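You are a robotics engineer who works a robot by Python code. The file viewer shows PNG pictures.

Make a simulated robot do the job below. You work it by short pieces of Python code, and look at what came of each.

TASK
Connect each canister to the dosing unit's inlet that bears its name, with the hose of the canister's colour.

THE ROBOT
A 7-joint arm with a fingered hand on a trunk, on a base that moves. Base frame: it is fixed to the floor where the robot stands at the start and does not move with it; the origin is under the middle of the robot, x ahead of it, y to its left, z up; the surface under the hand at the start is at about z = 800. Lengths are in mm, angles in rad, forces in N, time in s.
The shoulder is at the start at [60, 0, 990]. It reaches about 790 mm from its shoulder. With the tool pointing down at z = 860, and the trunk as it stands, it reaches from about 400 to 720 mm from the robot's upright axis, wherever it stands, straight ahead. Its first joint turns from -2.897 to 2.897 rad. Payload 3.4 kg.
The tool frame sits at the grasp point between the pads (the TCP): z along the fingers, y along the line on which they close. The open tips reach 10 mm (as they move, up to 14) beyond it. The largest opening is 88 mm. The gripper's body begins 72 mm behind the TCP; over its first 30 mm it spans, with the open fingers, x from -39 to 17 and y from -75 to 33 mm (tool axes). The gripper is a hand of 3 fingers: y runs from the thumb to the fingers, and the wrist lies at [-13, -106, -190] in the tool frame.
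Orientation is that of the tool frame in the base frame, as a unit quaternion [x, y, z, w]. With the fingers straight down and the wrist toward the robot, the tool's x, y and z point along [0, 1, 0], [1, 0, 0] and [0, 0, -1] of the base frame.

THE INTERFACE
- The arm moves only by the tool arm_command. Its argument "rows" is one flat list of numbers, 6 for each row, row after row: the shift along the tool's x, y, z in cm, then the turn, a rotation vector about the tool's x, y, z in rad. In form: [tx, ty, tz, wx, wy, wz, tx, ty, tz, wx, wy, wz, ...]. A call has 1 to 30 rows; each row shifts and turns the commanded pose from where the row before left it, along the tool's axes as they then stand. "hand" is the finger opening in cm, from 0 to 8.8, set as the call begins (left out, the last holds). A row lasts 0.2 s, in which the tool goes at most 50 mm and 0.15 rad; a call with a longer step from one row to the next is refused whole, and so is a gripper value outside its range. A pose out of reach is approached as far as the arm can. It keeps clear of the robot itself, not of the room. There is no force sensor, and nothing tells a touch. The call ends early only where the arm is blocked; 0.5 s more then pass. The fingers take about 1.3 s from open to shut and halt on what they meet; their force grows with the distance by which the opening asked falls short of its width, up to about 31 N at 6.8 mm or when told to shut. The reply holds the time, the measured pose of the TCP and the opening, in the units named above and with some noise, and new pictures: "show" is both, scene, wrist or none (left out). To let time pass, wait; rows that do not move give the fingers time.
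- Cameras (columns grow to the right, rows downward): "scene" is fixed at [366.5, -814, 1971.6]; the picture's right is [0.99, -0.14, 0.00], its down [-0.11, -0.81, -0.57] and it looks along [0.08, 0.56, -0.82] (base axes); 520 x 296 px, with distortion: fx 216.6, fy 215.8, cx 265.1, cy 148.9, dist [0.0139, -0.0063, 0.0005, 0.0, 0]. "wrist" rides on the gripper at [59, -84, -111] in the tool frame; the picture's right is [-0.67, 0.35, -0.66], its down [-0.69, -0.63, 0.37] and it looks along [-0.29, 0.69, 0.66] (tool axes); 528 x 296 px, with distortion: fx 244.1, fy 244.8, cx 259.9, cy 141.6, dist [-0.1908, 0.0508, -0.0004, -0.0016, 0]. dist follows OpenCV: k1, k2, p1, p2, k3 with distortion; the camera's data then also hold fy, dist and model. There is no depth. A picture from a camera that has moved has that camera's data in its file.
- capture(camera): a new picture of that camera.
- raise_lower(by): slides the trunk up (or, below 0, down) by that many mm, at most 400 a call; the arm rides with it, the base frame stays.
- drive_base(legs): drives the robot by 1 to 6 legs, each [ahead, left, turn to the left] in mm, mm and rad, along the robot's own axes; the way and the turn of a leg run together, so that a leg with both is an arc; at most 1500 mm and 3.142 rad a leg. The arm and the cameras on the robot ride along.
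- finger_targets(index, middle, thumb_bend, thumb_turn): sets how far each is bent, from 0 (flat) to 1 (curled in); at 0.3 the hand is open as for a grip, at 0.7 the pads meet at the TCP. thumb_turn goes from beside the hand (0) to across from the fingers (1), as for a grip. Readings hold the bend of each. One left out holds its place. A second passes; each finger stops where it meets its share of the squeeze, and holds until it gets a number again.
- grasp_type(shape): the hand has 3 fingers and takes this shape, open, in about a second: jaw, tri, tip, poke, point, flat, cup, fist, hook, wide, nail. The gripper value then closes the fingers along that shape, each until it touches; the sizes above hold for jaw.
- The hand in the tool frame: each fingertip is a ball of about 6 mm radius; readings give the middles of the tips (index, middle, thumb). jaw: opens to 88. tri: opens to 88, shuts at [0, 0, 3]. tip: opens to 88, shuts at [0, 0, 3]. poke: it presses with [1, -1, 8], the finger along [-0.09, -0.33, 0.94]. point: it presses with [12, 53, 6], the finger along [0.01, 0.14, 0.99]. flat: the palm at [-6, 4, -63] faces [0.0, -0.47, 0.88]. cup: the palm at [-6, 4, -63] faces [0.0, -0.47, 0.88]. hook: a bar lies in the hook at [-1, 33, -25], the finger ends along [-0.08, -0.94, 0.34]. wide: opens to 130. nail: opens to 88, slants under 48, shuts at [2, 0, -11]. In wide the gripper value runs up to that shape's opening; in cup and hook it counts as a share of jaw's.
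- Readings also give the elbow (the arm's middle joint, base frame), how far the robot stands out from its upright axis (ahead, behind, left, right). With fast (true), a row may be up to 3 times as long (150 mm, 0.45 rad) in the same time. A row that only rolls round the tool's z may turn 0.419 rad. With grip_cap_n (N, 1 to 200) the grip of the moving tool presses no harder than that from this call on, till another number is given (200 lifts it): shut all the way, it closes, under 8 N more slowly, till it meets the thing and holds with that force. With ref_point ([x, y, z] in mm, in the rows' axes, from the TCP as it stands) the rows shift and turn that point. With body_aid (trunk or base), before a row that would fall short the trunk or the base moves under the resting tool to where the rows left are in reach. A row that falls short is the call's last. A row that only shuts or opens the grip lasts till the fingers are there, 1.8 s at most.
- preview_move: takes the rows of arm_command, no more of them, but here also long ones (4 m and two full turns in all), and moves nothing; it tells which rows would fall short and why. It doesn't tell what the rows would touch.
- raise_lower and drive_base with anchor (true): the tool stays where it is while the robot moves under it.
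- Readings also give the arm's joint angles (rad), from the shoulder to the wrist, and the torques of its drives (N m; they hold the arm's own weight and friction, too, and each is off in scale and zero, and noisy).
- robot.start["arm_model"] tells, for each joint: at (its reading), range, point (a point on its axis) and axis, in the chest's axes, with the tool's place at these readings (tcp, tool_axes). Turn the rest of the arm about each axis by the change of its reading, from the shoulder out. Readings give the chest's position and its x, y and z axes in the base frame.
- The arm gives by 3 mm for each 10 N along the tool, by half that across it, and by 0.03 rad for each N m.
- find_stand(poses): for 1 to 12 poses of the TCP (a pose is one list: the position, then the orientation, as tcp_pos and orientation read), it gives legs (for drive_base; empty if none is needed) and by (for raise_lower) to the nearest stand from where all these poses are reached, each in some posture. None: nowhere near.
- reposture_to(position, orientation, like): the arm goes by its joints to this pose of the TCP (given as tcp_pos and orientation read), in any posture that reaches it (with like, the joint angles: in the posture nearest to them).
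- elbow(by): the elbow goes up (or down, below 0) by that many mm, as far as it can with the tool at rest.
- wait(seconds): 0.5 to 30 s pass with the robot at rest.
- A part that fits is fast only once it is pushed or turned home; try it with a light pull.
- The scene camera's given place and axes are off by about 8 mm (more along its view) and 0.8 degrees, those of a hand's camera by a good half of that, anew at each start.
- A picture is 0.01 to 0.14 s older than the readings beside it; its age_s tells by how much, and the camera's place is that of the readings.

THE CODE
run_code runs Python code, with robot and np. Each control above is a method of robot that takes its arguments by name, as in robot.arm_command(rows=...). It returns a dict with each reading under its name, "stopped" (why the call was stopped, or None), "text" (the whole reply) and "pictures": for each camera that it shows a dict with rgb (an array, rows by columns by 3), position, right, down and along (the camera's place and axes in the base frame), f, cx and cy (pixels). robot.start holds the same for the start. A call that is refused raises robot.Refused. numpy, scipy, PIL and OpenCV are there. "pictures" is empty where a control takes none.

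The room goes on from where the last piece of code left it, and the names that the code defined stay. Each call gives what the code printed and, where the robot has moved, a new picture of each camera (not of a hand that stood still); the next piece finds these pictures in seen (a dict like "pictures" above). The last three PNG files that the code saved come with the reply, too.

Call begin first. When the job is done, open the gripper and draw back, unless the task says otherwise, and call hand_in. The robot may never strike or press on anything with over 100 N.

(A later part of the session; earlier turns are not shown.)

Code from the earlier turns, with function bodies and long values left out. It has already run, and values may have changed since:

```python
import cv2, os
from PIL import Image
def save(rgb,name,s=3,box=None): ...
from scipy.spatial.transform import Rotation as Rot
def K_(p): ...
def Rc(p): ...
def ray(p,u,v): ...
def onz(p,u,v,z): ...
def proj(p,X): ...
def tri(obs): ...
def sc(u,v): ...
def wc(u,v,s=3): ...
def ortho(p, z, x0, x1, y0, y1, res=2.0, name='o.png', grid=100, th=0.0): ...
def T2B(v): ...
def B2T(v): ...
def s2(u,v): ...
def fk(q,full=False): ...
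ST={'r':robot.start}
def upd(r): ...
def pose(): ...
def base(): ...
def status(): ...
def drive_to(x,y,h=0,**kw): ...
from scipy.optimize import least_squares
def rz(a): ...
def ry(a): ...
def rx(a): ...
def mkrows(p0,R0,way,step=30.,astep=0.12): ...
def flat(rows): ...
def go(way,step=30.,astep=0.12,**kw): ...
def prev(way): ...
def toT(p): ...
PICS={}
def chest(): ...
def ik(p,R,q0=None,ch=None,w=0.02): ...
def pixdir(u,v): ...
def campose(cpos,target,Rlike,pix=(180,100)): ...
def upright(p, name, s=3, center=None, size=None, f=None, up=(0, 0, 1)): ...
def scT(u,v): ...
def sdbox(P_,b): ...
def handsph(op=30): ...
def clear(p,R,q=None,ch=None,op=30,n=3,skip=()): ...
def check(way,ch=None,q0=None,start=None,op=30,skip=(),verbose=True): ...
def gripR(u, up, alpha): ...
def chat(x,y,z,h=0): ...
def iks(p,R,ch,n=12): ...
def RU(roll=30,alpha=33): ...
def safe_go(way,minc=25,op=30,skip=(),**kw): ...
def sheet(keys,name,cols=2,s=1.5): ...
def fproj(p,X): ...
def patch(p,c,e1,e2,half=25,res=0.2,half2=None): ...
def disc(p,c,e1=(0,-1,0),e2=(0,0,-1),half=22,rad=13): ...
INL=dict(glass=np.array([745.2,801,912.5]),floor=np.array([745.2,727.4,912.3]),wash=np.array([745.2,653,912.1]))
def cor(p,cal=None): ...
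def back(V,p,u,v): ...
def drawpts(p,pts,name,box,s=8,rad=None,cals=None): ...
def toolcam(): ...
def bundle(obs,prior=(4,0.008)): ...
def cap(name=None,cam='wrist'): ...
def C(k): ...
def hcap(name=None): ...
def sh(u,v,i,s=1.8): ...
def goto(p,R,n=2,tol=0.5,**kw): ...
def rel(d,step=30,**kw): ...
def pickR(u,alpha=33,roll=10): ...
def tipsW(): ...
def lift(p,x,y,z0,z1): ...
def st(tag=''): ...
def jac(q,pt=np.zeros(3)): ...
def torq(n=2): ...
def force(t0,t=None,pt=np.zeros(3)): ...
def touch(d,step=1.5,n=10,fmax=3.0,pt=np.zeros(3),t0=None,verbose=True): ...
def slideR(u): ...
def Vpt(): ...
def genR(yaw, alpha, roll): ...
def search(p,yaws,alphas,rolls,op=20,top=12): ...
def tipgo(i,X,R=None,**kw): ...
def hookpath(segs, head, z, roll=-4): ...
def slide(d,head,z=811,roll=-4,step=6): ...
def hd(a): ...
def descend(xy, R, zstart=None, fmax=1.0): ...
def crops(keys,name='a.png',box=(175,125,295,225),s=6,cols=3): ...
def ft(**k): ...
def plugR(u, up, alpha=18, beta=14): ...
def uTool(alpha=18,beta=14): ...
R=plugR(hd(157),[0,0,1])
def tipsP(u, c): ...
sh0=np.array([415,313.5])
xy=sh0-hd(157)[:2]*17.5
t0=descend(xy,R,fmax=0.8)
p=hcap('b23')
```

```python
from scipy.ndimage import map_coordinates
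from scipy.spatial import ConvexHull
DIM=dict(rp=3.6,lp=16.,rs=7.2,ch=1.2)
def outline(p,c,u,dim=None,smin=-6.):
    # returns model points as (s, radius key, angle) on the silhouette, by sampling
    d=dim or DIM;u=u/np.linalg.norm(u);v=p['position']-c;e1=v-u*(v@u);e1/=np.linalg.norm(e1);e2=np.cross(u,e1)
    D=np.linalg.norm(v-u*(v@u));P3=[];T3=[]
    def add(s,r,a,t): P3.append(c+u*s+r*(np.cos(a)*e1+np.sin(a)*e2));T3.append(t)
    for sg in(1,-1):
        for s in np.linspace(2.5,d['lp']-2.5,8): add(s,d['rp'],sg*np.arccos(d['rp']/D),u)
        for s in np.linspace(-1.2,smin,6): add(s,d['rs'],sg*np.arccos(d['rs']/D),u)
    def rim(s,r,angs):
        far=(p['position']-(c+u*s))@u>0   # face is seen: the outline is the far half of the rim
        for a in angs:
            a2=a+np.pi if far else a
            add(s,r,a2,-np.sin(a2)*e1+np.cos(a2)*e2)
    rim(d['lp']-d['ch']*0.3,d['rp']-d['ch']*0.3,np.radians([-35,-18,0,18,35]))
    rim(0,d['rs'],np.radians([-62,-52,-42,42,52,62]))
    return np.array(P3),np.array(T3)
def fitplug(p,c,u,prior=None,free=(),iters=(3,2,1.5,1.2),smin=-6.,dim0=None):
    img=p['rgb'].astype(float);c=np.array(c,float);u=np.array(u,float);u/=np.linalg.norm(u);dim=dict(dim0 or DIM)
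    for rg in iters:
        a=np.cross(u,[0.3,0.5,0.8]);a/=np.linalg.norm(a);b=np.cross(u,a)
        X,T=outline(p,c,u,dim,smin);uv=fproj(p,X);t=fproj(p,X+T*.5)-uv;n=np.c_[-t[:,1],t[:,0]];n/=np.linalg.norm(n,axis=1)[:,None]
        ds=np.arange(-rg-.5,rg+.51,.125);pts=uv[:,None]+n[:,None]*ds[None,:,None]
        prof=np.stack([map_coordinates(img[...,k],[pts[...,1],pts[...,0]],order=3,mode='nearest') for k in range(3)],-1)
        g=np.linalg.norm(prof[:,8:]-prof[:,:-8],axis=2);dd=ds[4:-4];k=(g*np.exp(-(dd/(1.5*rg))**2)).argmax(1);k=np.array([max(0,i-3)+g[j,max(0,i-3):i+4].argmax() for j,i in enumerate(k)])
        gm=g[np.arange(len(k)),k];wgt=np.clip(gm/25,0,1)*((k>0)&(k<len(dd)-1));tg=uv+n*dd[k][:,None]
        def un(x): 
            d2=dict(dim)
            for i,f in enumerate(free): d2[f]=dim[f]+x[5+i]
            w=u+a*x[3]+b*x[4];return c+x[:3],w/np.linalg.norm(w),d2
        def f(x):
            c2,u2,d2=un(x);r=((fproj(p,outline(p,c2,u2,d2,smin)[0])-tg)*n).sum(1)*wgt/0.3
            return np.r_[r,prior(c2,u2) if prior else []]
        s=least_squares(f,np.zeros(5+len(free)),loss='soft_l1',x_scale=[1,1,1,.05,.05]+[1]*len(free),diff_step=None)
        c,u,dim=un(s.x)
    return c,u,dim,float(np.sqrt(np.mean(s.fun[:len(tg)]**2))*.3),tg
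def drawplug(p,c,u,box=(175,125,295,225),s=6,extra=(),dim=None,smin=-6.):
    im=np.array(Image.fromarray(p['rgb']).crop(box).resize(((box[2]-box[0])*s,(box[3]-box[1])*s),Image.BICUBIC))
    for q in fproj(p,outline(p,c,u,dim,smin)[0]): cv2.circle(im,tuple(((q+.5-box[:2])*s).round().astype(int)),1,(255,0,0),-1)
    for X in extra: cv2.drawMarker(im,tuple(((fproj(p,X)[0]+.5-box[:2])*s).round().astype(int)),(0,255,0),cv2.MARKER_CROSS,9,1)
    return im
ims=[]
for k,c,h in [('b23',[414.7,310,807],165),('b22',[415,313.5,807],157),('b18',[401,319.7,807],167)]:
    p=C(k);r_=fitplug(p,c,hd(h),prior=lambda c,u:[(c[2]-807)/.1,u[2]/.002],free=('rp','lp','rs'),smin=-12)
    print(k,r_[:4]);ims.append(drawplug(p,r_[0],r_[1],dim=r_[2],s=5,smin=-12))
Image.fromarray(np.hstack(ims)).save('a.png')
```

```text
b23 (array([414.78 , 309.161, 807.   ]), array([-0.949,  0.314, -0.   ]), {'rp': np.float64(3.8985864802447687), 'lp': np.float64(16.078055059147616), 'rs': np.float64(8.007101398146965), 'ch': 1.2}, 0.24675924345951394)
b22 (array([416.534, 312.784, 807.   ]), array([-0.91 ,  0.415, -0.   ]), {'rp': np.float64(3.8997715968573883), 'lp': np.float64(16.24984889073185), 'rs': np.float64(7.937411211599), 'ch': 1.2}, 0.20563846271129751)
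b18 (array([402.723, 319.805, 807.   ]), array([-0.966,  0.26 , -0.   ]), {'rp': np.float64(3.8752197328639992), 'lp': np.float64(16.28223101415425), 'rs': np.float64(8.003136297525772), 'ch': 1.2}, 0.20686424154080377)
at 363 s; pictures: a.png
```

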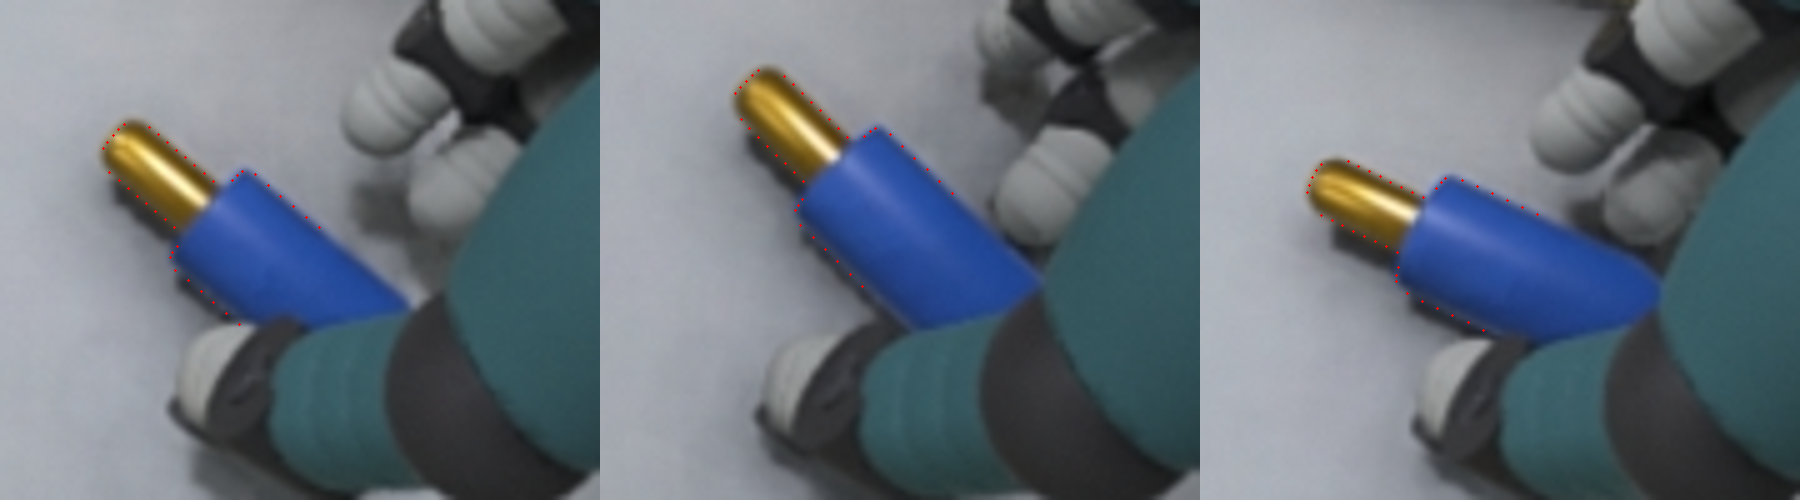

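```python
DIM=dict(rp=3.8,lp=16.1,rs=7.8,ch=1.2)
def ontable(p,c,h,smin=-10):
    r_=fitplug(p,[c[0],c[1],807.7],hd(h),prior=lambda c,u:[(c[2]-807.7)/.1,u[2]/.002],smin=smin)
    h=np.degrees(np.arctan2(r_[1][1],r_[1][0]))%360;print('shoulder',r_[0].round(1),'heading',round(h,1),'rms',round(r_[3],2));return r_[0],h
sh0,h=ontable(C('b23'),[414.7,310],163)
R=plugR(hd(h),[0,0,1],16,14);Rref=R
xy=sh0[:2]-hd(h)[:2]*17
t0=descend(xy,R,fmax=0.6);print(tipsP(hd(h),sh0))
ft(index=0.59,middle=0.62,thumb_bend=0.62);print(tipsP(hd(h),sh0))
upd(robot.arm_command(rows=[0]*6,grip_cap_n=14))
ft(index=0.69,middle=0.73,thumb_bend=0.73);print(tipsP(hd(h),sh0),force(t0));cap('g0')
rel([0,0,12],step=4);cap('g1');print(ST['r']['width'],ST['r']['fingertips'])
for i in range(4):
    upd(robot.wait(seconds=4));print(ST['r']['clock'],ST['r']['width'],ST['r']['fingertips']);cap('g%d'%(i+2))
crops(['g%d'%i for i in range(6)],s=5)
```

```text
shoulder [414.7 308.7 807.7] heading 161.7 rms 0.28
0 [429.5 305.7 814.5] F [-0.1  0.   0.1] w 31.3 tipz [813.6 810.  811.5]
1 [427.6 304.  813.1] F [0.1 0.  0.2] w 31.3 tipz [812.2 808.6 810.1]
2 [429.7 304.2 812.7] F [ 0.1 -0.1  0.2] w 31.3 tipz [811.8 808.2 809.7]
3 [429.1 303.6 811.1] F [0.1 0.2 1.5] w 31.4 tipz [810.3 807.2 807.5]
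[[ -4.5  21.9 810.3]
 [-18.4  22.9 807.2]
 [-15.  -24.  807.5]]
{'index': 0.59, 'middle': 0.62, 'thumb_bend': 0.62} -> [0.59, 0.65, 0.61, 0.98] [[5.0, 17.7, 3.4], [-9.2, 10.6, 2.9], [5.4, -16.8, 3.4]] 19.8
[[ -5.7  16.3 810.8]
 [-20.8  12.9 807. ]
 [-13.4 -17.3 808.5]]
{'index': 0.69, 'middle': 0.73, 'thumb_bend': 0.73} -> [0.62, 0.69, 0.68, 0.98] [[5.7, 13.2, 5.1], [-8.7, 8.2, 2.2], [4.9, -11.6, 4.0]] 10.1
[[ -6.   11.5 809.2]
 [-21.4  10.1 807.8]
 [-12.8 -12.4 808.4]] [0.694 0.367 3.209]
10.1 [[5.7, 13.2, 5.1], [-9.2, 8.2, 2.4], [6.2, -12.1, 3.0]]
382.7 10.1 [[5.7, 13.2, 5.1], [-9.2, 8.2, 2.4], [6.2, -12.1, 3.0]]
386.7 10.1 [[5.7, 13.2, 5.1], [-9.2, 8.2, 2.4], [6.2, -12.1, 3.0]]
390.7 10.1 [[5.7, 13.2, 5.1], [-9.2, 8.2, 2.4], [6.2, -12.1, 3.0]]
394.7 10.1 [[5.7, 13.2, 5.1], [-9.2, 8.2, 2.4], [6.2, -12.1, 3.0]]
at 395 s; pictures: scene, wrist, a.png
```

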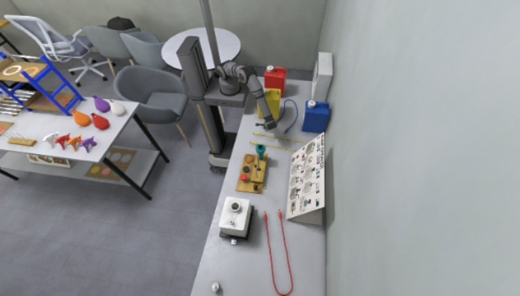

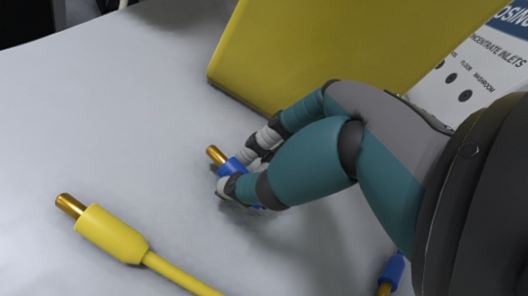

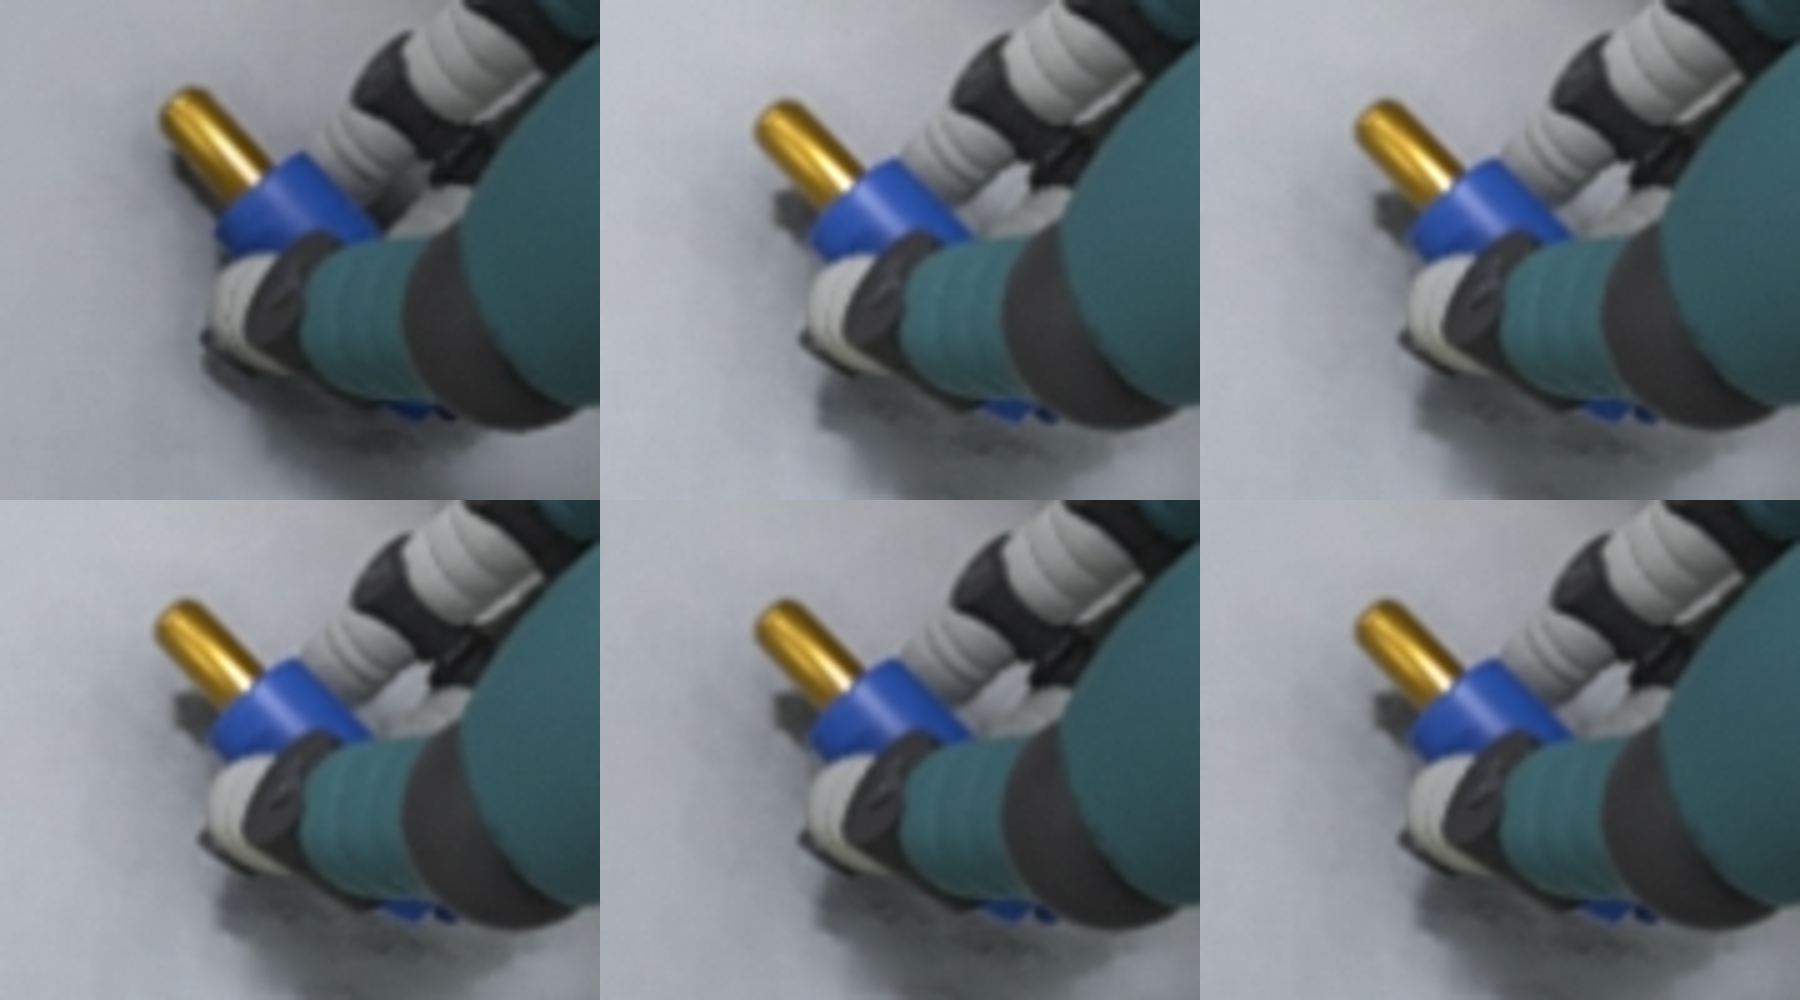

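```python
def incam(k):
    p=cor(toolcam());p['rgb']=PICS[k]['rgb'] if isinstance(k,str) else k['rgb'];return p
def gripprior(tips,c0,u0,sd_u=0.06,sd_c=2.0):
    tips=np.array(tips)
    def pr(c,u):
        D=tips-c;D=D-np.outer(D@u,u);d=np.linalg.norm(D,axis=1)
        return np.r_[((d[0]+d[1])/2-d[2])/2/0.8,(u-u0)/sd_u,(c-c0)/sd_c]
    return pr
def inhand(k,c0,u0,**kw):
    pk=PICS[k] if isinstance(k,str) else k
    r_=fitplug(incam(pk),c0,u0,prior=gripprior(pk['tips'],c0,u0,**kw),smin=-4);c,u=r_[:2]
    D=pk['tips']-c;s=D@u;d=np.linalg.norm(D-np.outer(s,u),axis=1)
    print('in hand: shoulder',c.round(1),'u',u.round(3),'tip',(c+16*u).round(1),'rms',round(r_[3],2),'fingers s',s.round(1),'d',d.round(1));return c,u
sh1,h1=ontable(C('g0'),[414.7,308.7],158,smin=-4)
p0,R0=PICS['g0']['tcp'];c0=R0.T@(sh1-p0);u0=R0.T@hd(h1);print(c0,u0)
ca,ua=inhand('g0',c0,u0)
cH,uH=inhand('g5',c0,u0);inhand('g2',c0,u0);inhand('g5',cH,uH,sd_u=1,sd_c=50)
Image.fromarray(np.hstack([drawplug(incam('g0'),ca,ua,smin=-4),drawplug(incam('g5'),cH,uH,smin=-4)])).save('a.png')
def align(u,uw,Rlike):
    a=Rlike@u;ax=np.cross(a,uw);n=np.linalg.norm(ax)
    return Rlike if n<1e-9 else Rot.from_rotvec(ax/n*np.arctan2(n,a@uw)).as_matrix()@Rlike
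NU=np.array([1,-0.0125,0]);NU/=np.linalg.norm(NU)
for roll in (15,30,45):
    Ri=align(uH,NU,plugR(NU,rx(roll)@[0,0,1],16,14));pi_=INL['glass']-Ri@cH
    q,e=ik(pi_,Ri,[-.7,1.1,-.2,.9,-.2,.9,2.5]);print(roll,pi_.round(0),q.round(2),round(e,1),clear(pi_,Ri,q,op=14,n=4))
```

```text
shoulder [413.8 308.6 807.7] heading 156.8 rms 0.24
[16.461  3.827  8.3  ] [0.91  0.313 0.272]
in hand: shoulder [15.7  4.9  9.6] u [0.881 0.344 0.326] tip [29.8 10.4 14.8] rms 0.37 fingers s [ -7.4 -23.9 -16.3] d [11.6 12.5 12.4]
in hand: shoulder [17.5  3.2 10. ] u [0.901 0.354 0.252] tip [31.9  8.8 14.1] rms 0.32 fingers s [ -8.3 -24.2 -17.4] d [14.  14.5 10.4]
in hand: shoulder [17.4  3.   9.7] u [0.891 0.363 0.274] tip [31.7  8.8 14.1] rms 0.29 fingers s [ -8.  -23.8 -17.3] d [14.1 14.9  9.9]
in hand: shoulder [17.   3.   9.8] u [0.843 0.411 0.347] tip [30.4  9.5 15.4] rms 0.35 fingers s [ -6.9 -22.5 -17.6] d [14.4 16.2  8.9]
15 [727. 787. 912.] [-0.62  1.45 -0.25  0.24 -0.29  1.3   2.03] 0.6 [(-1, 'unit', 'fi'), (7, 'redtop', 'upper'), (46, 'red', 'upper'), (104, 'wall', 'fi')]
30 [727. 786. 911.] [-0.57  1.11 -0.12  0.85 -0.25  0.87  2.08] 0.0 [(-1, 'unit', 'fi'), (45, 'redtop', 'fore'), (78, 'red', 'fore'), (104, 'table', 'fi')]
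45 [727. 786. 909.] [-0.4   1.01  0.06  1.08 -0.16  0.6   2.  ] 0.0 [(-1, 'unit', 'fi'), (47, 'redtop', 'fore'), (75, 'red', 'fore'), (92, 'table', 'fi')]
at 395 s; pictures: a.png
```

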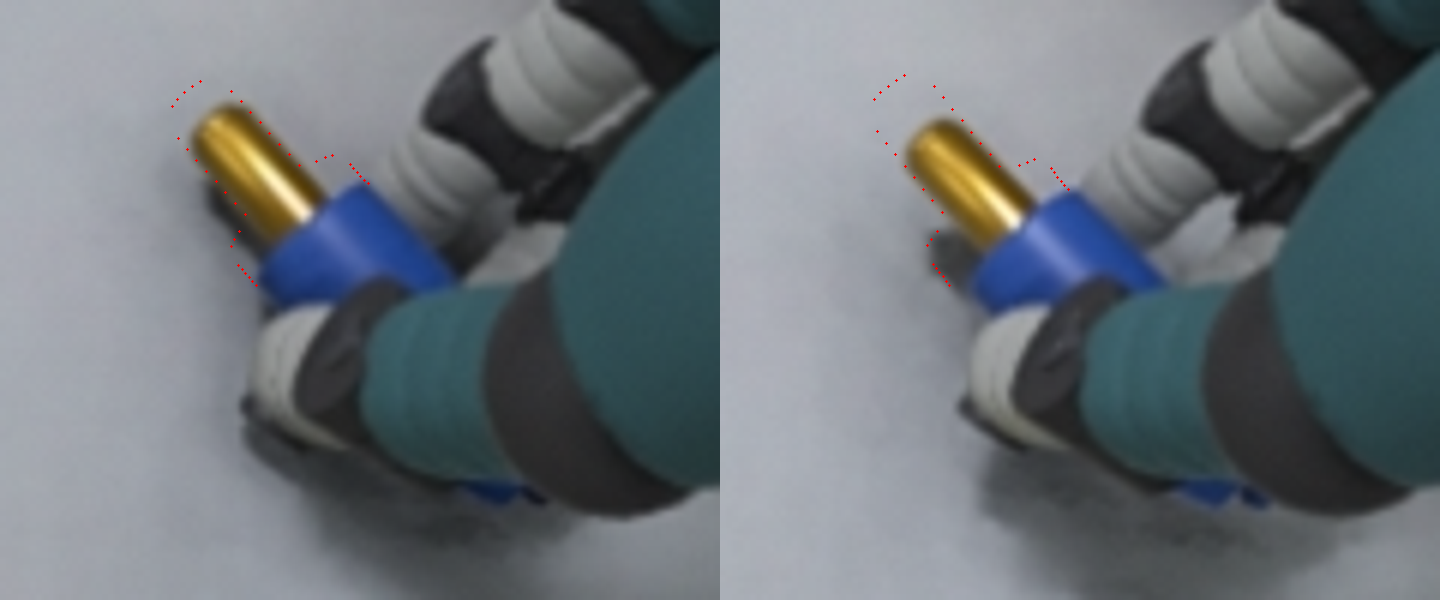

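```python
def coarse(p,c,u,dirs,rng=9,smin=-4):
    # shift along two directions to the best edge score
    img=cv2.GaussianBlur(p['rgb'].astype(np.float32),(0,0),0.7);best=(-1,None)
    gx=cv2.Sobel(img,cv2.CV_32F,1,0);gy=cv2.Sobel(img,cv2.CV_32F,0,1);ch=img.max(2)-img.min(2)
    X,T=outline(p,c,u,None,smin);uv=fproj(p,X);t=fproj(p,X+T*.5)-uv;n=np.c_[-t[:,1],t[:,0]];n/=np.linalg.norm(n,axis=1)[:,None]
    for a in np.arange(-rng,rng+.1,.5):
        for b in np.arange(-rng,rng+.1,.5):
            d=a*dirs[0]+b*dirs[1];q=np.round(fproj(p,X+d)).astype(int);q[:,0]=q[:,0].clip(0,527);q[:,1]=q[:,1].clip(0,295)
            g=np.linalg.norm(gx[q[:,1],q[:,0]]*n[:,:1]+gy[q[:,1],q[:,0]]*n[:,1:],axis=1);s_=np.sqrt(np.minimum(g,250)).sum()
            if s_>best[0]: best=(s_,d)
    return c+best[1]
def ontable(p,c,h,smin=-10):
    c=coarse(p,np.array([c[0],c[1],807.7]),hd(h),[hd(h),hd(h+90)],smin=smin)
    r_=fitplug(p,c,hd(h),prior=lambda c,u:[(c[2]-807.7)/.1,u[2]/.002],smin=smin)
    h=np.degrees(np.arctan2(r_[1][1],r_[1][0]))%360;print('shoulder',r_[0].round(1),'heading',round(h,1),'rms',round(r_[3],2));return r_[0],h
def inhand(k,c0,u0,**kw):
    pk=PICS[k] if isinstance(k,str) else k;p=incam(pk)
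    v=c0-p['position'];e=np.cross(v,u0);e/=np.linalg.norm(e);c0=coarse(p,c0,u0,[u0,e],6)
    r_=fitplug(p,c0,u0,prior=gripprior(pk['tips'],c0,u0,**kw),smin=-4);c,u=r_[:2]
    D=pk['tips']-c;s=D@u;d=np.linalg.norm(D-np.outer(s,u),axis=1)
    print('in hand: shoulder',c.round(1),'u',u.round(3),'tip',(c+16*u).round(1),'rms',round(r_[3],2),'fingers s',s.round(1),'d',d.round(1));return c,u
sh1,h1=ontable(C('g0'),[414.7,308.7],158,smin=-4)
p0,R0=PICS['g0']['tcp'];c0=R0.T@(sh1-p0);u0=R0.T@hd(h1);print(c0,u0,p0,PICS['g1']['tcp'][0])
ca,ua=inhand('g0',c0,u0)
cH,uH=inhand('g5',c0,u0);inhand('g2',c0,u0);inhand('g5',cH,uH,sd_u=1,sd_c=50)
Image.fromarray(np.hstack([drawplug(incam('g0'),ca,ua,smin=-4),drawplug(incam('g5'),cH,uH,smin=-4)])).save('a.png')
```

```text
shoulder [417.6 307.3 807.7] heading 158.0 rms 0.29
[12.707  2.784  7.21 ] [0.916 0.293 0.272] [431.436 303.046 811.071] [429.308 303.299 822.043]
in hand: shoulder [12.6  3.2  7.7] u [0.915 0.295 0.276] tip [27.2  7.9 12.1] rms 0.26 fingers s [ -4.  -20.6 -11.6] d [11.7 11.7 12.7]
in hand: shoulder [11.9  3.2  9.8] u [0.875 0.332 0.353] tip [25.8  8.5 15.5] rms 0.21 fingers s [ -3.7 -19.4 -12.4] d [12.1 12.1 12.6]
in hand: shoulder [11.8  3.3  9.9] u [0.874 0.333 0.355] tip [25.8  8.6 15.6] rms 0.21 fingers s [ -3.8 -19.4 -12.5] d [12.  12.1 12.7]
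in hand: shoulder [11.8  3.4 10. ] u [0.872 0.334 0.357] tip [25.8  8.7 15.7] rms 0.2 fingers s [ -3.8 -19.4 -12.6] d [12.  12.1 12.7]
at 395 s; pictures: a.png
```

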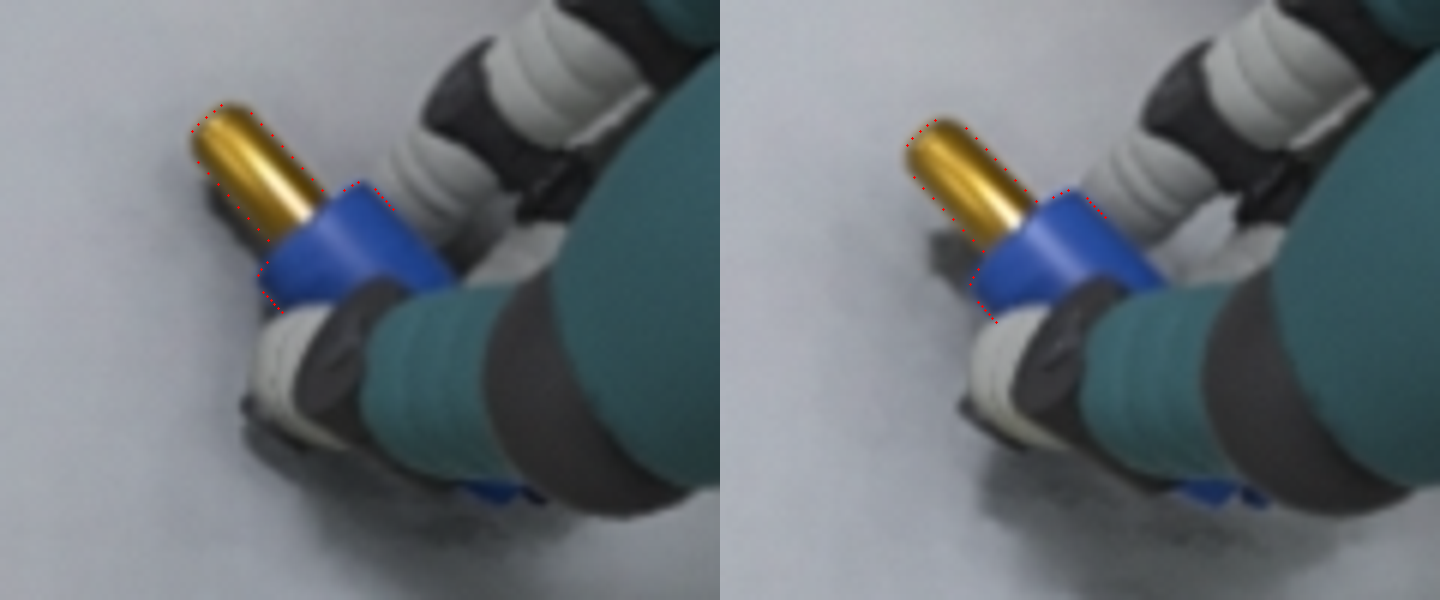

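```python
def openfingers():
    upd(robot.arm_command(rows=[0]*6,grip_cap_n=200));return ft(index=0.54,middle=0.57,thumb_bend=0.56,thumb_turn=0.96)
def place_and_close(c,h,R,want=19.5,cap_n=14):
    # fingers are open round the plug and on the table: correct along the plug by the picture, then close
    for i in range(3):
        p=cap('pk');c,h=ontable(p,c,h,smin=-6);p0,R0=p['tcp'];e=(c-p0)@hd(h)-want;l=(c-p0)@hd(h+90)
        print('along err',round(e,1),'side',round(l,1),'tcp z',p0[2].round(1))
        if abs(e)<1.0 and abs(l)<2.5: break
        t0=None;rel([0,0,2.5]);rel(hd(h)*e+hd(h+90)*l);touch([0,0,-1],0.8,6,0.7,verbose=False)
    print(tipsP(hd(h),c))
    ft(index=0.59,middle=0.62,thumb_bend=0.62)
    upd(robot.arm_command(rows=[0]*6,grip_cap_n=cap_n))
    ft(index=0.69,middle=0.73,thumb_bend=0.73);p=cap('g0');c,h=ontable(p,c,h,smin=-4);p0,R0=p['tcp'];c0=R0.T@(c-p0);u0=R0.T@hd(h)
    rel([0,0,12],step=4);cap('g1');a=inhand('g1',c0,u0);upd(robot.wait(seconds=3));cap('g2');a=inhand('g2',*a)
    Image.fromarray(np.hstack([drawplug(incam('g0'),c0,u0,smin=-4),drawplug(incam('g2'),*a,smin=-4)])).save('a.png');return a
t0=torq();rel([0,0,-8],step=4);touch([0,0,-1],1.0,6,1.0,t0=t0)
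openfingers();rel([0,0,3]);rel(-hd(158)*5);touch([0,0,-1],0.8,8,0.7)
cH,uH=place_and_close(sh1,h1,R)
```

```text
0 [428.5 305.3 813.5] F [0.1 0.5 0.9] w 10.1 tipz [811.  809.3 811.5]
1 [428.5 305.2 813.5] F [0.1 0.4 0.9] w 10.1 tipz [811.  809.3 811.5]
2 [429.4 303.8 811.7] F [0.9 1.4 2.1] w 10.0 tipz [809.2 807.5 809.6]
{'index': 0.54, 'middle': 0.57, 'thumb_bend': 0.56, 'thumb_turn': 0.96} -> [0.54, 0.56, 0.55, 0.98] [[4.1, 23.8, 4.1], [-9.5, 22.0, 2.9], [5.0, -22.6, 3.6]] 31.7
0 [434.4 300.8 814.8] F [ 0.1  0.1 -0.1] w 31.7 tipz [813.6 811.  811.1]
1 [432.3 302.1 812.2] F [ 0.1  0.  -0. ] w 31.7 tipz [811.  808.4 808.5]
2 [433.9 300.6 813.3] F [ 0.1 -0.   0.1] w 31.7 tipz [812.1 809.5 809.6]
3 [433.8 300.6 813.3] F [ 0.1 -0.1  0. ] w 31.7 tipz [812.1 809.5 809.6]
4 [433.9 301.1 812.5] F [ 0.  0. -0.] w 31.7 tipz [811.3 808.7 808.8]
5 [434.5 301.  812.2] F [ 0.3 -0.1  0.3] w 31.7 tipz [811.  808.4 808.5]
6 [433.5 302.5 812.1] F [-0.3  1.   3.6] w 31.4 tipz [810.9 807.3 808.9]
shoulder [417.  309.7 807.7] heading 155.3 rms 0.19
along err -0.4 side -0.1 tcp z 811.6
[[ -5.1  21.2 810.9]
 [-20.   22.3 807.3]
 [-21.3 -22.8 808.9]]
{'index': 0.59, 'middle': 0.62, 'thumb_bend': 0.62} -> [0.59, 0.62, 0.66, 0.99] [[5.1, 17.6, 3.1], [-9.2, 14.8, 3.0], [4.1, -10.6, 2.8]] 14.3
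{'index': 0.69, 'middle': 0.73, 'thumb_bend': 0.73} -> [0.55, 0.63, 0.71, 0.98] [[7.6, 19.3, 5.6], [-9.2, 13.9, 3.2], [7.6, -5.0, 2.9]] 9.8
shoulder [415.1 312.4 807.7] heading 160.2 rms 0.35
in hand: shoulder [16.1  7.9 11.1] u [0.932 0.139 0.335] tip [31.  10.1 16.5] rms 0.28 fingers s [ -9.6 -24.7 -16.3] d [12.6 10.5 14.7]
in hand: shoulder [16.1  9.8 12.2] u [0.85  0.284 0.443] tip [29.7 14.3 19.3] rms 0.21 fingers s [ -9.4 -24.4 -18.1] d [11.9 13.  13.6]
at 423 s; pictures: scene, wrist, a.png
```

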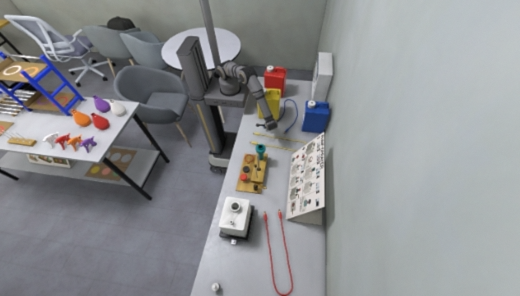

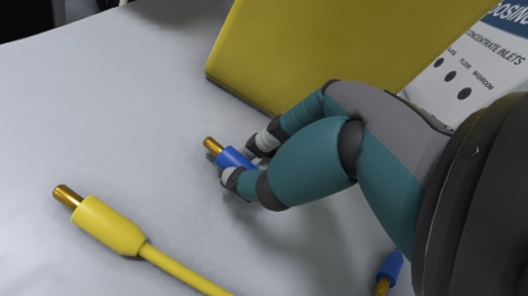

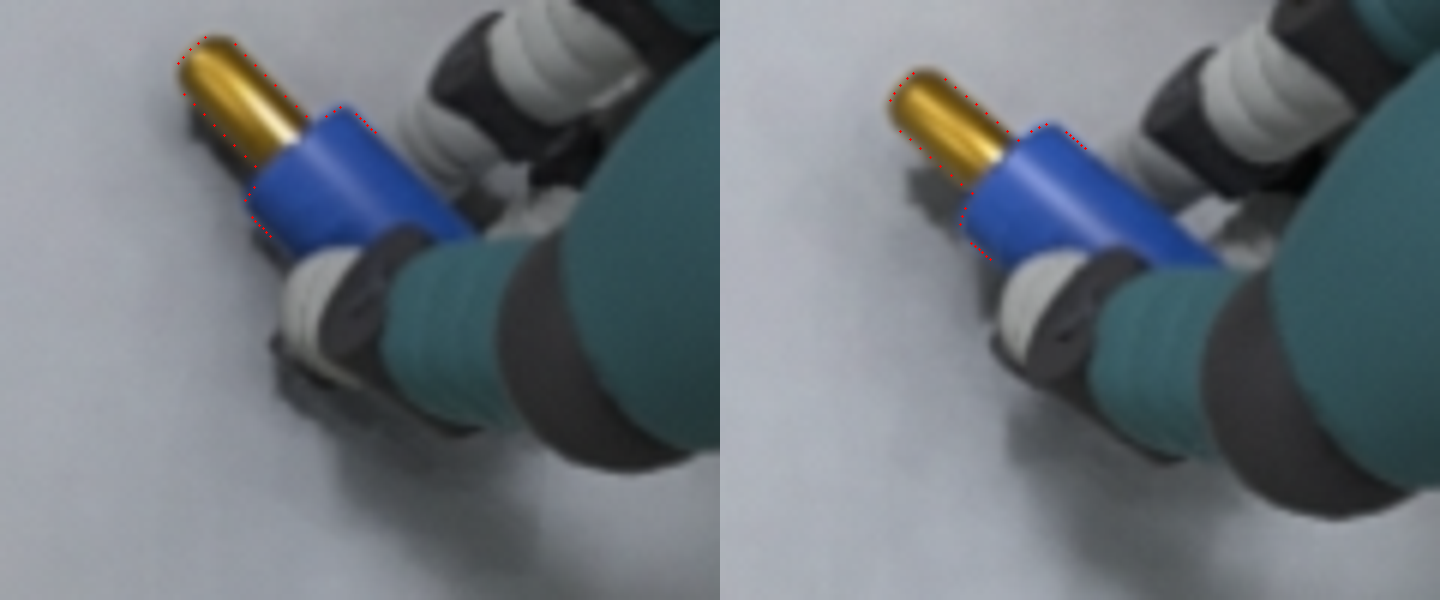

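```python
inhand('g1',cH,uH);print(PICS['g1']['tips'],PICS['g2']['tips'])
for i in range(3):
    upd(robot.wait(seconds=3));cap('g%d'%(i+3));cH,uH=inhand('g%d'%(i+3),cH,uH);print(ST['r']['fingertips'])
Image.fromarray(np.hstack([drawplug(incam(k),cH,uH,smin=-4,s=5) for k in('g1','g2','g5')])).save('a.png')
```

```text
in hand: shoulder [16.   7.9 11.2] u [0.925 0.147 0.349] tip [30.8 10.3 16.8] rms 0.29 fingers s [ -9.5 -24.6 -16.4] d [12.6 10.7 14.5]
[[ 6.  18.9  5.9]
 [-8.8 14.7  3.7]
 [ 4.5 -8.   1.4]] [[ 4.9 18.5  6.9]
 [-9.5 14.7  3.3]
 [ 6.4 -7.3  0.9]]
in hand: shoulder [16.1  9.9 12.4] u [0.849 0.286 0.445] tip [29.7 14.5 19.6] rms 0.23 fingers s [ -9.5 -24.4 -18.3] d [11.8 12.9 13.7]
[[4.9, 18.5, 6.9], [-9.5, 14.7, 3.3], [6.4, -7.3, 0.9]]
in hand: shoulder [16.1  9.7 12.2] u [0.848 0.287 0.446] tip [29.7 14.3 19.4] rms 0.21 fingers s [ -9.4 -24.3 -18.2] d [12.  13.1 13.5]
[[4.9, 18.5, 6.9], [-9.5, 14.7, 3.3], [6.4, -7.3, 0.9]]
in hand: shoulder [16.1  9.9 12.4] u [0.848 0.287 0.445] tip [29.7 14.5 19.5] rms 0.22 fingers s [ -9.5 -24.4 -18.3] d [11.8 12.9 13.7]
[[4.9, 18.5, 6.9], [-9.5, 14.7, 3.3], [6.4, -7.3, 0.9]]
at 432 s; pictures: scene, wrist, a.png
```

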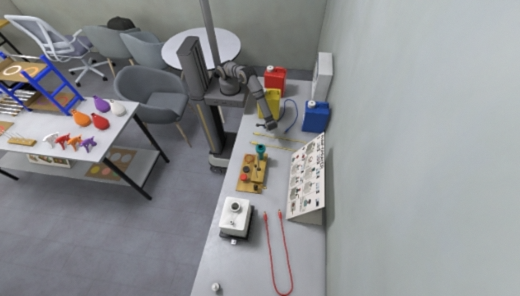

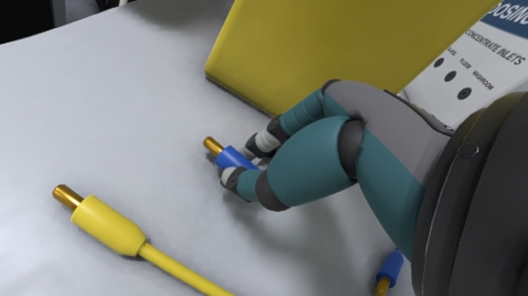

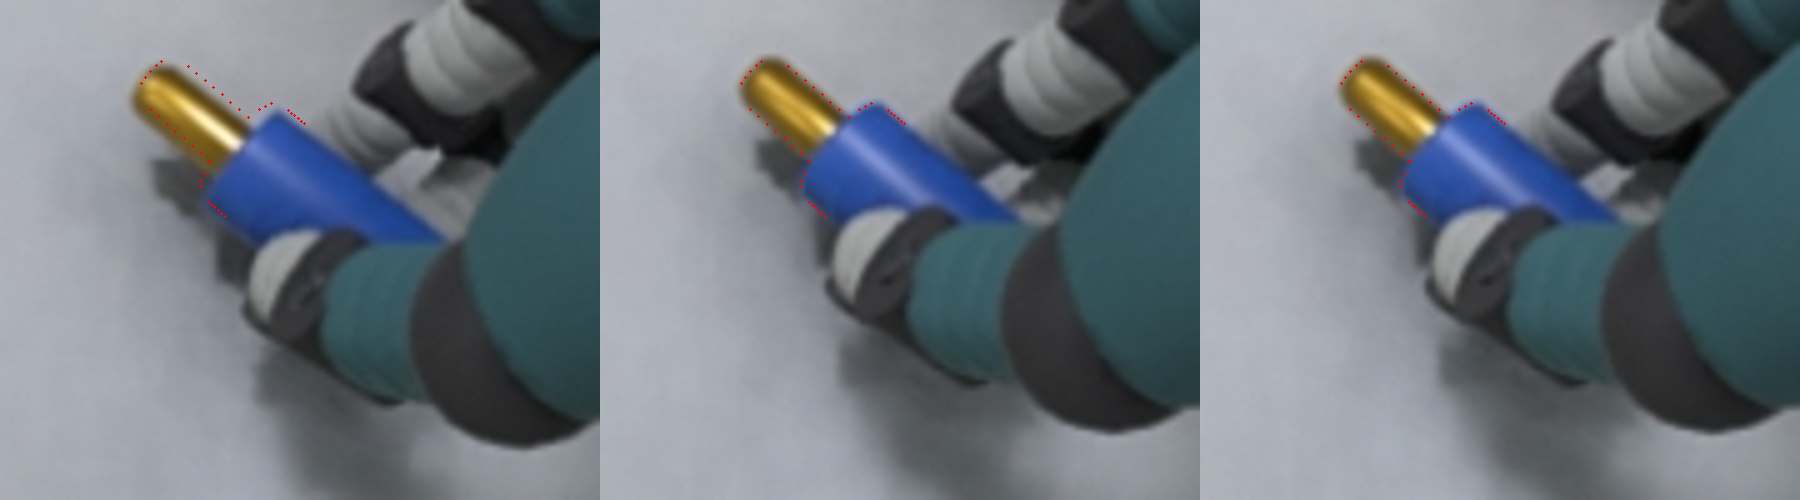

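```python
def holdR(uw,up,u=None):
    # tool orientation that points the held plug along uw with the hand on side 'up'
    u=uH if u is None else u;uw=np.array(uw,float);uw/=np.linalg.norm(uw);up=np.array(up,float);up=up-uw*(up@uw);up/=np.linalg.norm(up)
    w=np.array([0,0,-1.]);w=w-u*(w@u);w/=np.linalg.norm(w)
    return np.array([uw,up,np.cross(uw,up)]).T@np.array([u,w,np.cross(u,w)])
def HR(h,roll): return holdR(hd(h),np.array([0,0,1.])*np.cos(np.radians(roll))+hd(h-90)*np.sin(np.radians(roll)))
for roll in (20,30,40):
    Ri=holdR(NU,rx(roll)@[0,0,1]);pi_=INL['glass']-Ri@cH
    q,e=ik(pi_,Ri,[-.7,1.1,-.2,.9,-.2,.9,2.5]);print(roll,pi_.round(0),q.round(2),round(e,1),clear(pi_,Ri,q,op=14,n=4))
Ri=holdR(NU,rx(32)@[0,0,1])
way1=[([470,300,850],HR(140,0)),([540,300,865],HR(80,10)),([590,320,890],HR(20,30))]
way2=[([610,420,960],HR(0,32)),([620,600,975],None),([660,760,950],Ri),(INL['glass']-NU*45-Ri@cH,Ri)]
check(way1+way2,op=14);prev(way1+way2)
```

```text
20 [725. 795. 913.] [-0.76  1.22 -0.33  0.75 -0.38  0.98  2.38] 0.0 [(8, 'unit', 'fi'), (41, 'redtop', 'fore'), (64, 'red', 'fore'), (113, 'table', 'fi')]
30 [725. 794. 913.] [-0.73  1.1  -0.28  0.97 -0.33  0.77  2.41] 0.0 [(8, 'unit', 'fi'), (43, 'redtop', 'fore'), (63, 'red', 'fore'), (107, 'table', 'fi')]
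40 [725. 793. 913.] [-0.66  1.01 -0.21  1.12 -0.27  0.59  2.39] 0.0 [(8, 'unit', 'fi'), (34, 'redtop', 'fore'), (62, 'red', 'fore'), (100, 'table', 'fi')]
  -> [470. 300. 850.] ikerr 0.0 q [ 0.77  1.16 -0.04  1.14  0.58  1.59 -2.07] worst (41, 'teal', 'fore')
  -> [540. 300. 865.] ikerr 0.0 q [ 0.77  0.86 -0.06  1.62  1.09  0.96 -1.55] worst (38, 'teal', 'fore')
  -> [590. 320. 890.] ikerr 0.0 q [ 0.48  0.63 -0.14  1.9   1.33  0.42 -0.58] worst (48, 'yel', 'cam')
  -> [610. 420. 960.] ikerr 0.0 q [-0.33  0.38 -0.63  2.1   0.93  0.23  0.5 ] worst (-7, 'yeltop', 'cuff')
  -> [620. 600. 975.] ikerr 0.0 q [-1.26  0.63 -1.16  2.04  0.73  0.37  1.27] worst (-6, 'yeltop', 'cuff')
  -> [660. 760. 950.] ikerr 0.0 q [-1.33  1.07 -1.13  1.53  0.74  0.67  1.76] worst (12, 'redtop', 'cuff')
  -> [680. 795. 913.] ikerr 0.0 q [-1.24  1.24 -1.09  1.3   0.76  0.71  1.88] worst (40, 'red', 'w2')
every row is in reach
fingertips at the last pose, as now bent (base frame): [[885.0, 555.0, 903.0], [871.0, 560.0, 900.0], [883.0, 575.0, 919.0]]
at 432 s; pictures: scene, wrist
```

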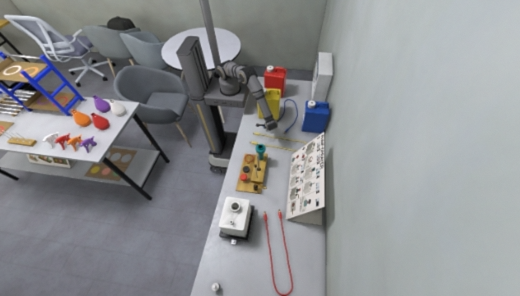

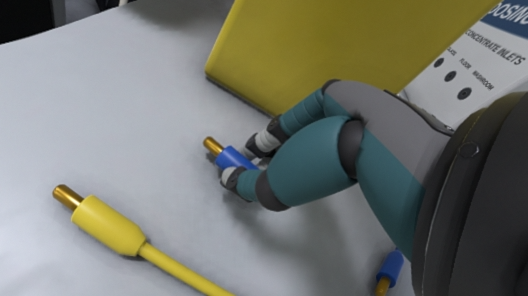

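```python
way1=[([470,300,850],HR(140,0)),([540,300,865],HR(85,5)),([600,310,900],HR(40,20))]
way2=[([625,330,1010],HR(25,25)),([635,480,1020],HR(10,28)),([665,620,1010],Ri),([680,760,985],Ri),(INL['glass']-NU*45-Ri@cH,Ri)]
check(way1+way2,op=14)
go(way1,step=15,astep=0.1);status()
cap('t1');cH,uH=inhand('t1',cH,uH)
Image.fromarray(drawplug(incam('t1'),cH,uH,smin=-4)).save('a.png')
```

```text
-> [470. 300. 850.] ikerr 0.0 q [ 0.77  1.16 -0.04  1.14  0.58  1.59 -2.07] worst (41, 'teal', 'fore')
  -> [540. 300. 865.] ikerr 0.0 q [ 0.81  0.89 -0.03  1.6   1.1   1.   -1.68] worst (37, 'teal', 'fore')
  -> [600. 310. 900.] ikerr 0.0 q [ 0.57  0.67 -0.1   1.79  1.28  0.53 -0.93] worst (52, 'yel', 'cam')
  -> [ 625.  330. 1010.] ikerr 0.0 q [ 0.24  0.42 -0.35  1.78  0.89  0.57 -0.11] worst (39, 'blue', 'fi')
  -> [ 635.  480. 1020.] ikerr 0.0 q [-0.57  0.29 -0.74  1.99  0.38  0.35  0.96] worst (38, 'blue', 'fi')
  -> [ 665.  620. 1010.] ikerr 0.0 q [-1.07  0.59 -0.96  1.79  0.34  0.49  1.63] worst (62, 'yeltop', 'cuff')
  -> [680. 760. 985.] ikerr 0.0 q [-1.17  0.91 -0.93  1.41  0.38  0.69  1.95] worst (53, 'unit', 'fi')
  -> [680. 795. 913.] ikerr 0.0 q [-1.15  1.11 -0.87  1.3   0.43  0.64  2.06] worst (40, 'red', 'w2')
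t 437.1 tcpT [601.5 309.7 901. ] x [0.552 0.663 0.505] y [ 0.822 -0.536 -0.194] z [ 0.142  0.522 -0.841] w 9.7 
 q [0.564, 0.674, -0.098, 1.78, 1.272, 0.536, -0.908] base [ 90.825 510.074  -0.005] chestz 1109.1 elbow [ 312.  405. 1291.]
in hand: shoulder [14.8 10.7 15.9] u [0.871 0.222 0.439] tip [28.7 14.2 23. ] rms 0.25 fingers s [-10.8 -25.8 -18. ] d [11.1 10.  16.7]
at 437 s; pictures: scene, wrist, a.png
```

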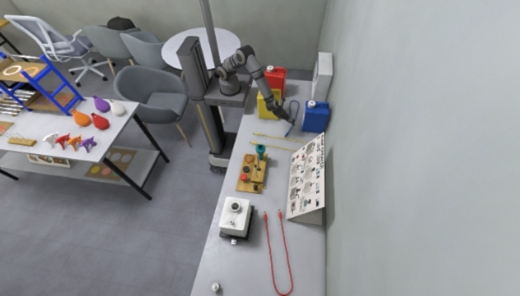

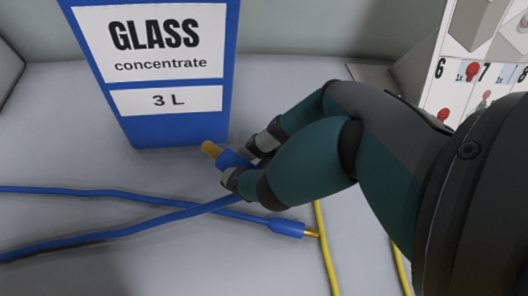

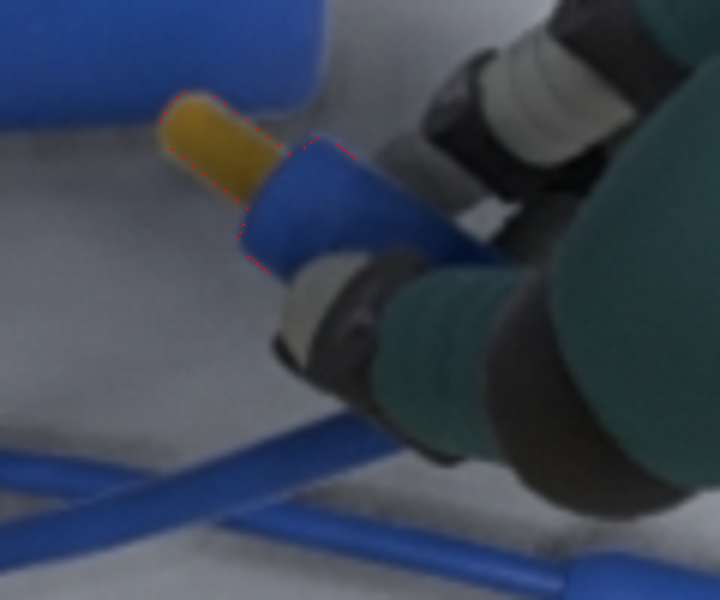

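```python
print(ST['r']['fingertips'])
for i in range(2):
    upd(robot.wait(seconds=1.5));cap('t%d'%(i+2));inhand('t%d'%(i+2),cH,uH);print(ST['r']['fingertips'])
crops(['g5','t1','t3'],s=5)
```

```text
[[4.9, 18.5, 6.9], [-9.5, 14.7, 3.3], [6.0, -6.9, 1.2]]
in hand: shoulder [14.5 11.7 17.3] u [0.881 0.215 0.422] tip [28.6 15.1 24. ] rms 0.23 fingers s [-11.4 -26.4 -18.3] d [10.8  9.2 18.5]
[[4.9, 18.5, 6.9], [-9.5, 14.7, 3.3], [6.0, -6.9, 1.2]]
in hand: shoulder [14.7 11.2 16.7] u [0.875 0.217 0.432] tip [28.7 14.7 23.6] rms 0.21 fingers s [-11.2 -26.2 -18.2] d [10.9  9.5 17.7]
[[4.9, 18.5, 6.9], [-9.5, 14.7, 3.3], [6.0, -6.9, 1.2]]
at 440 s; pictures: scene, wrist, a.png
```

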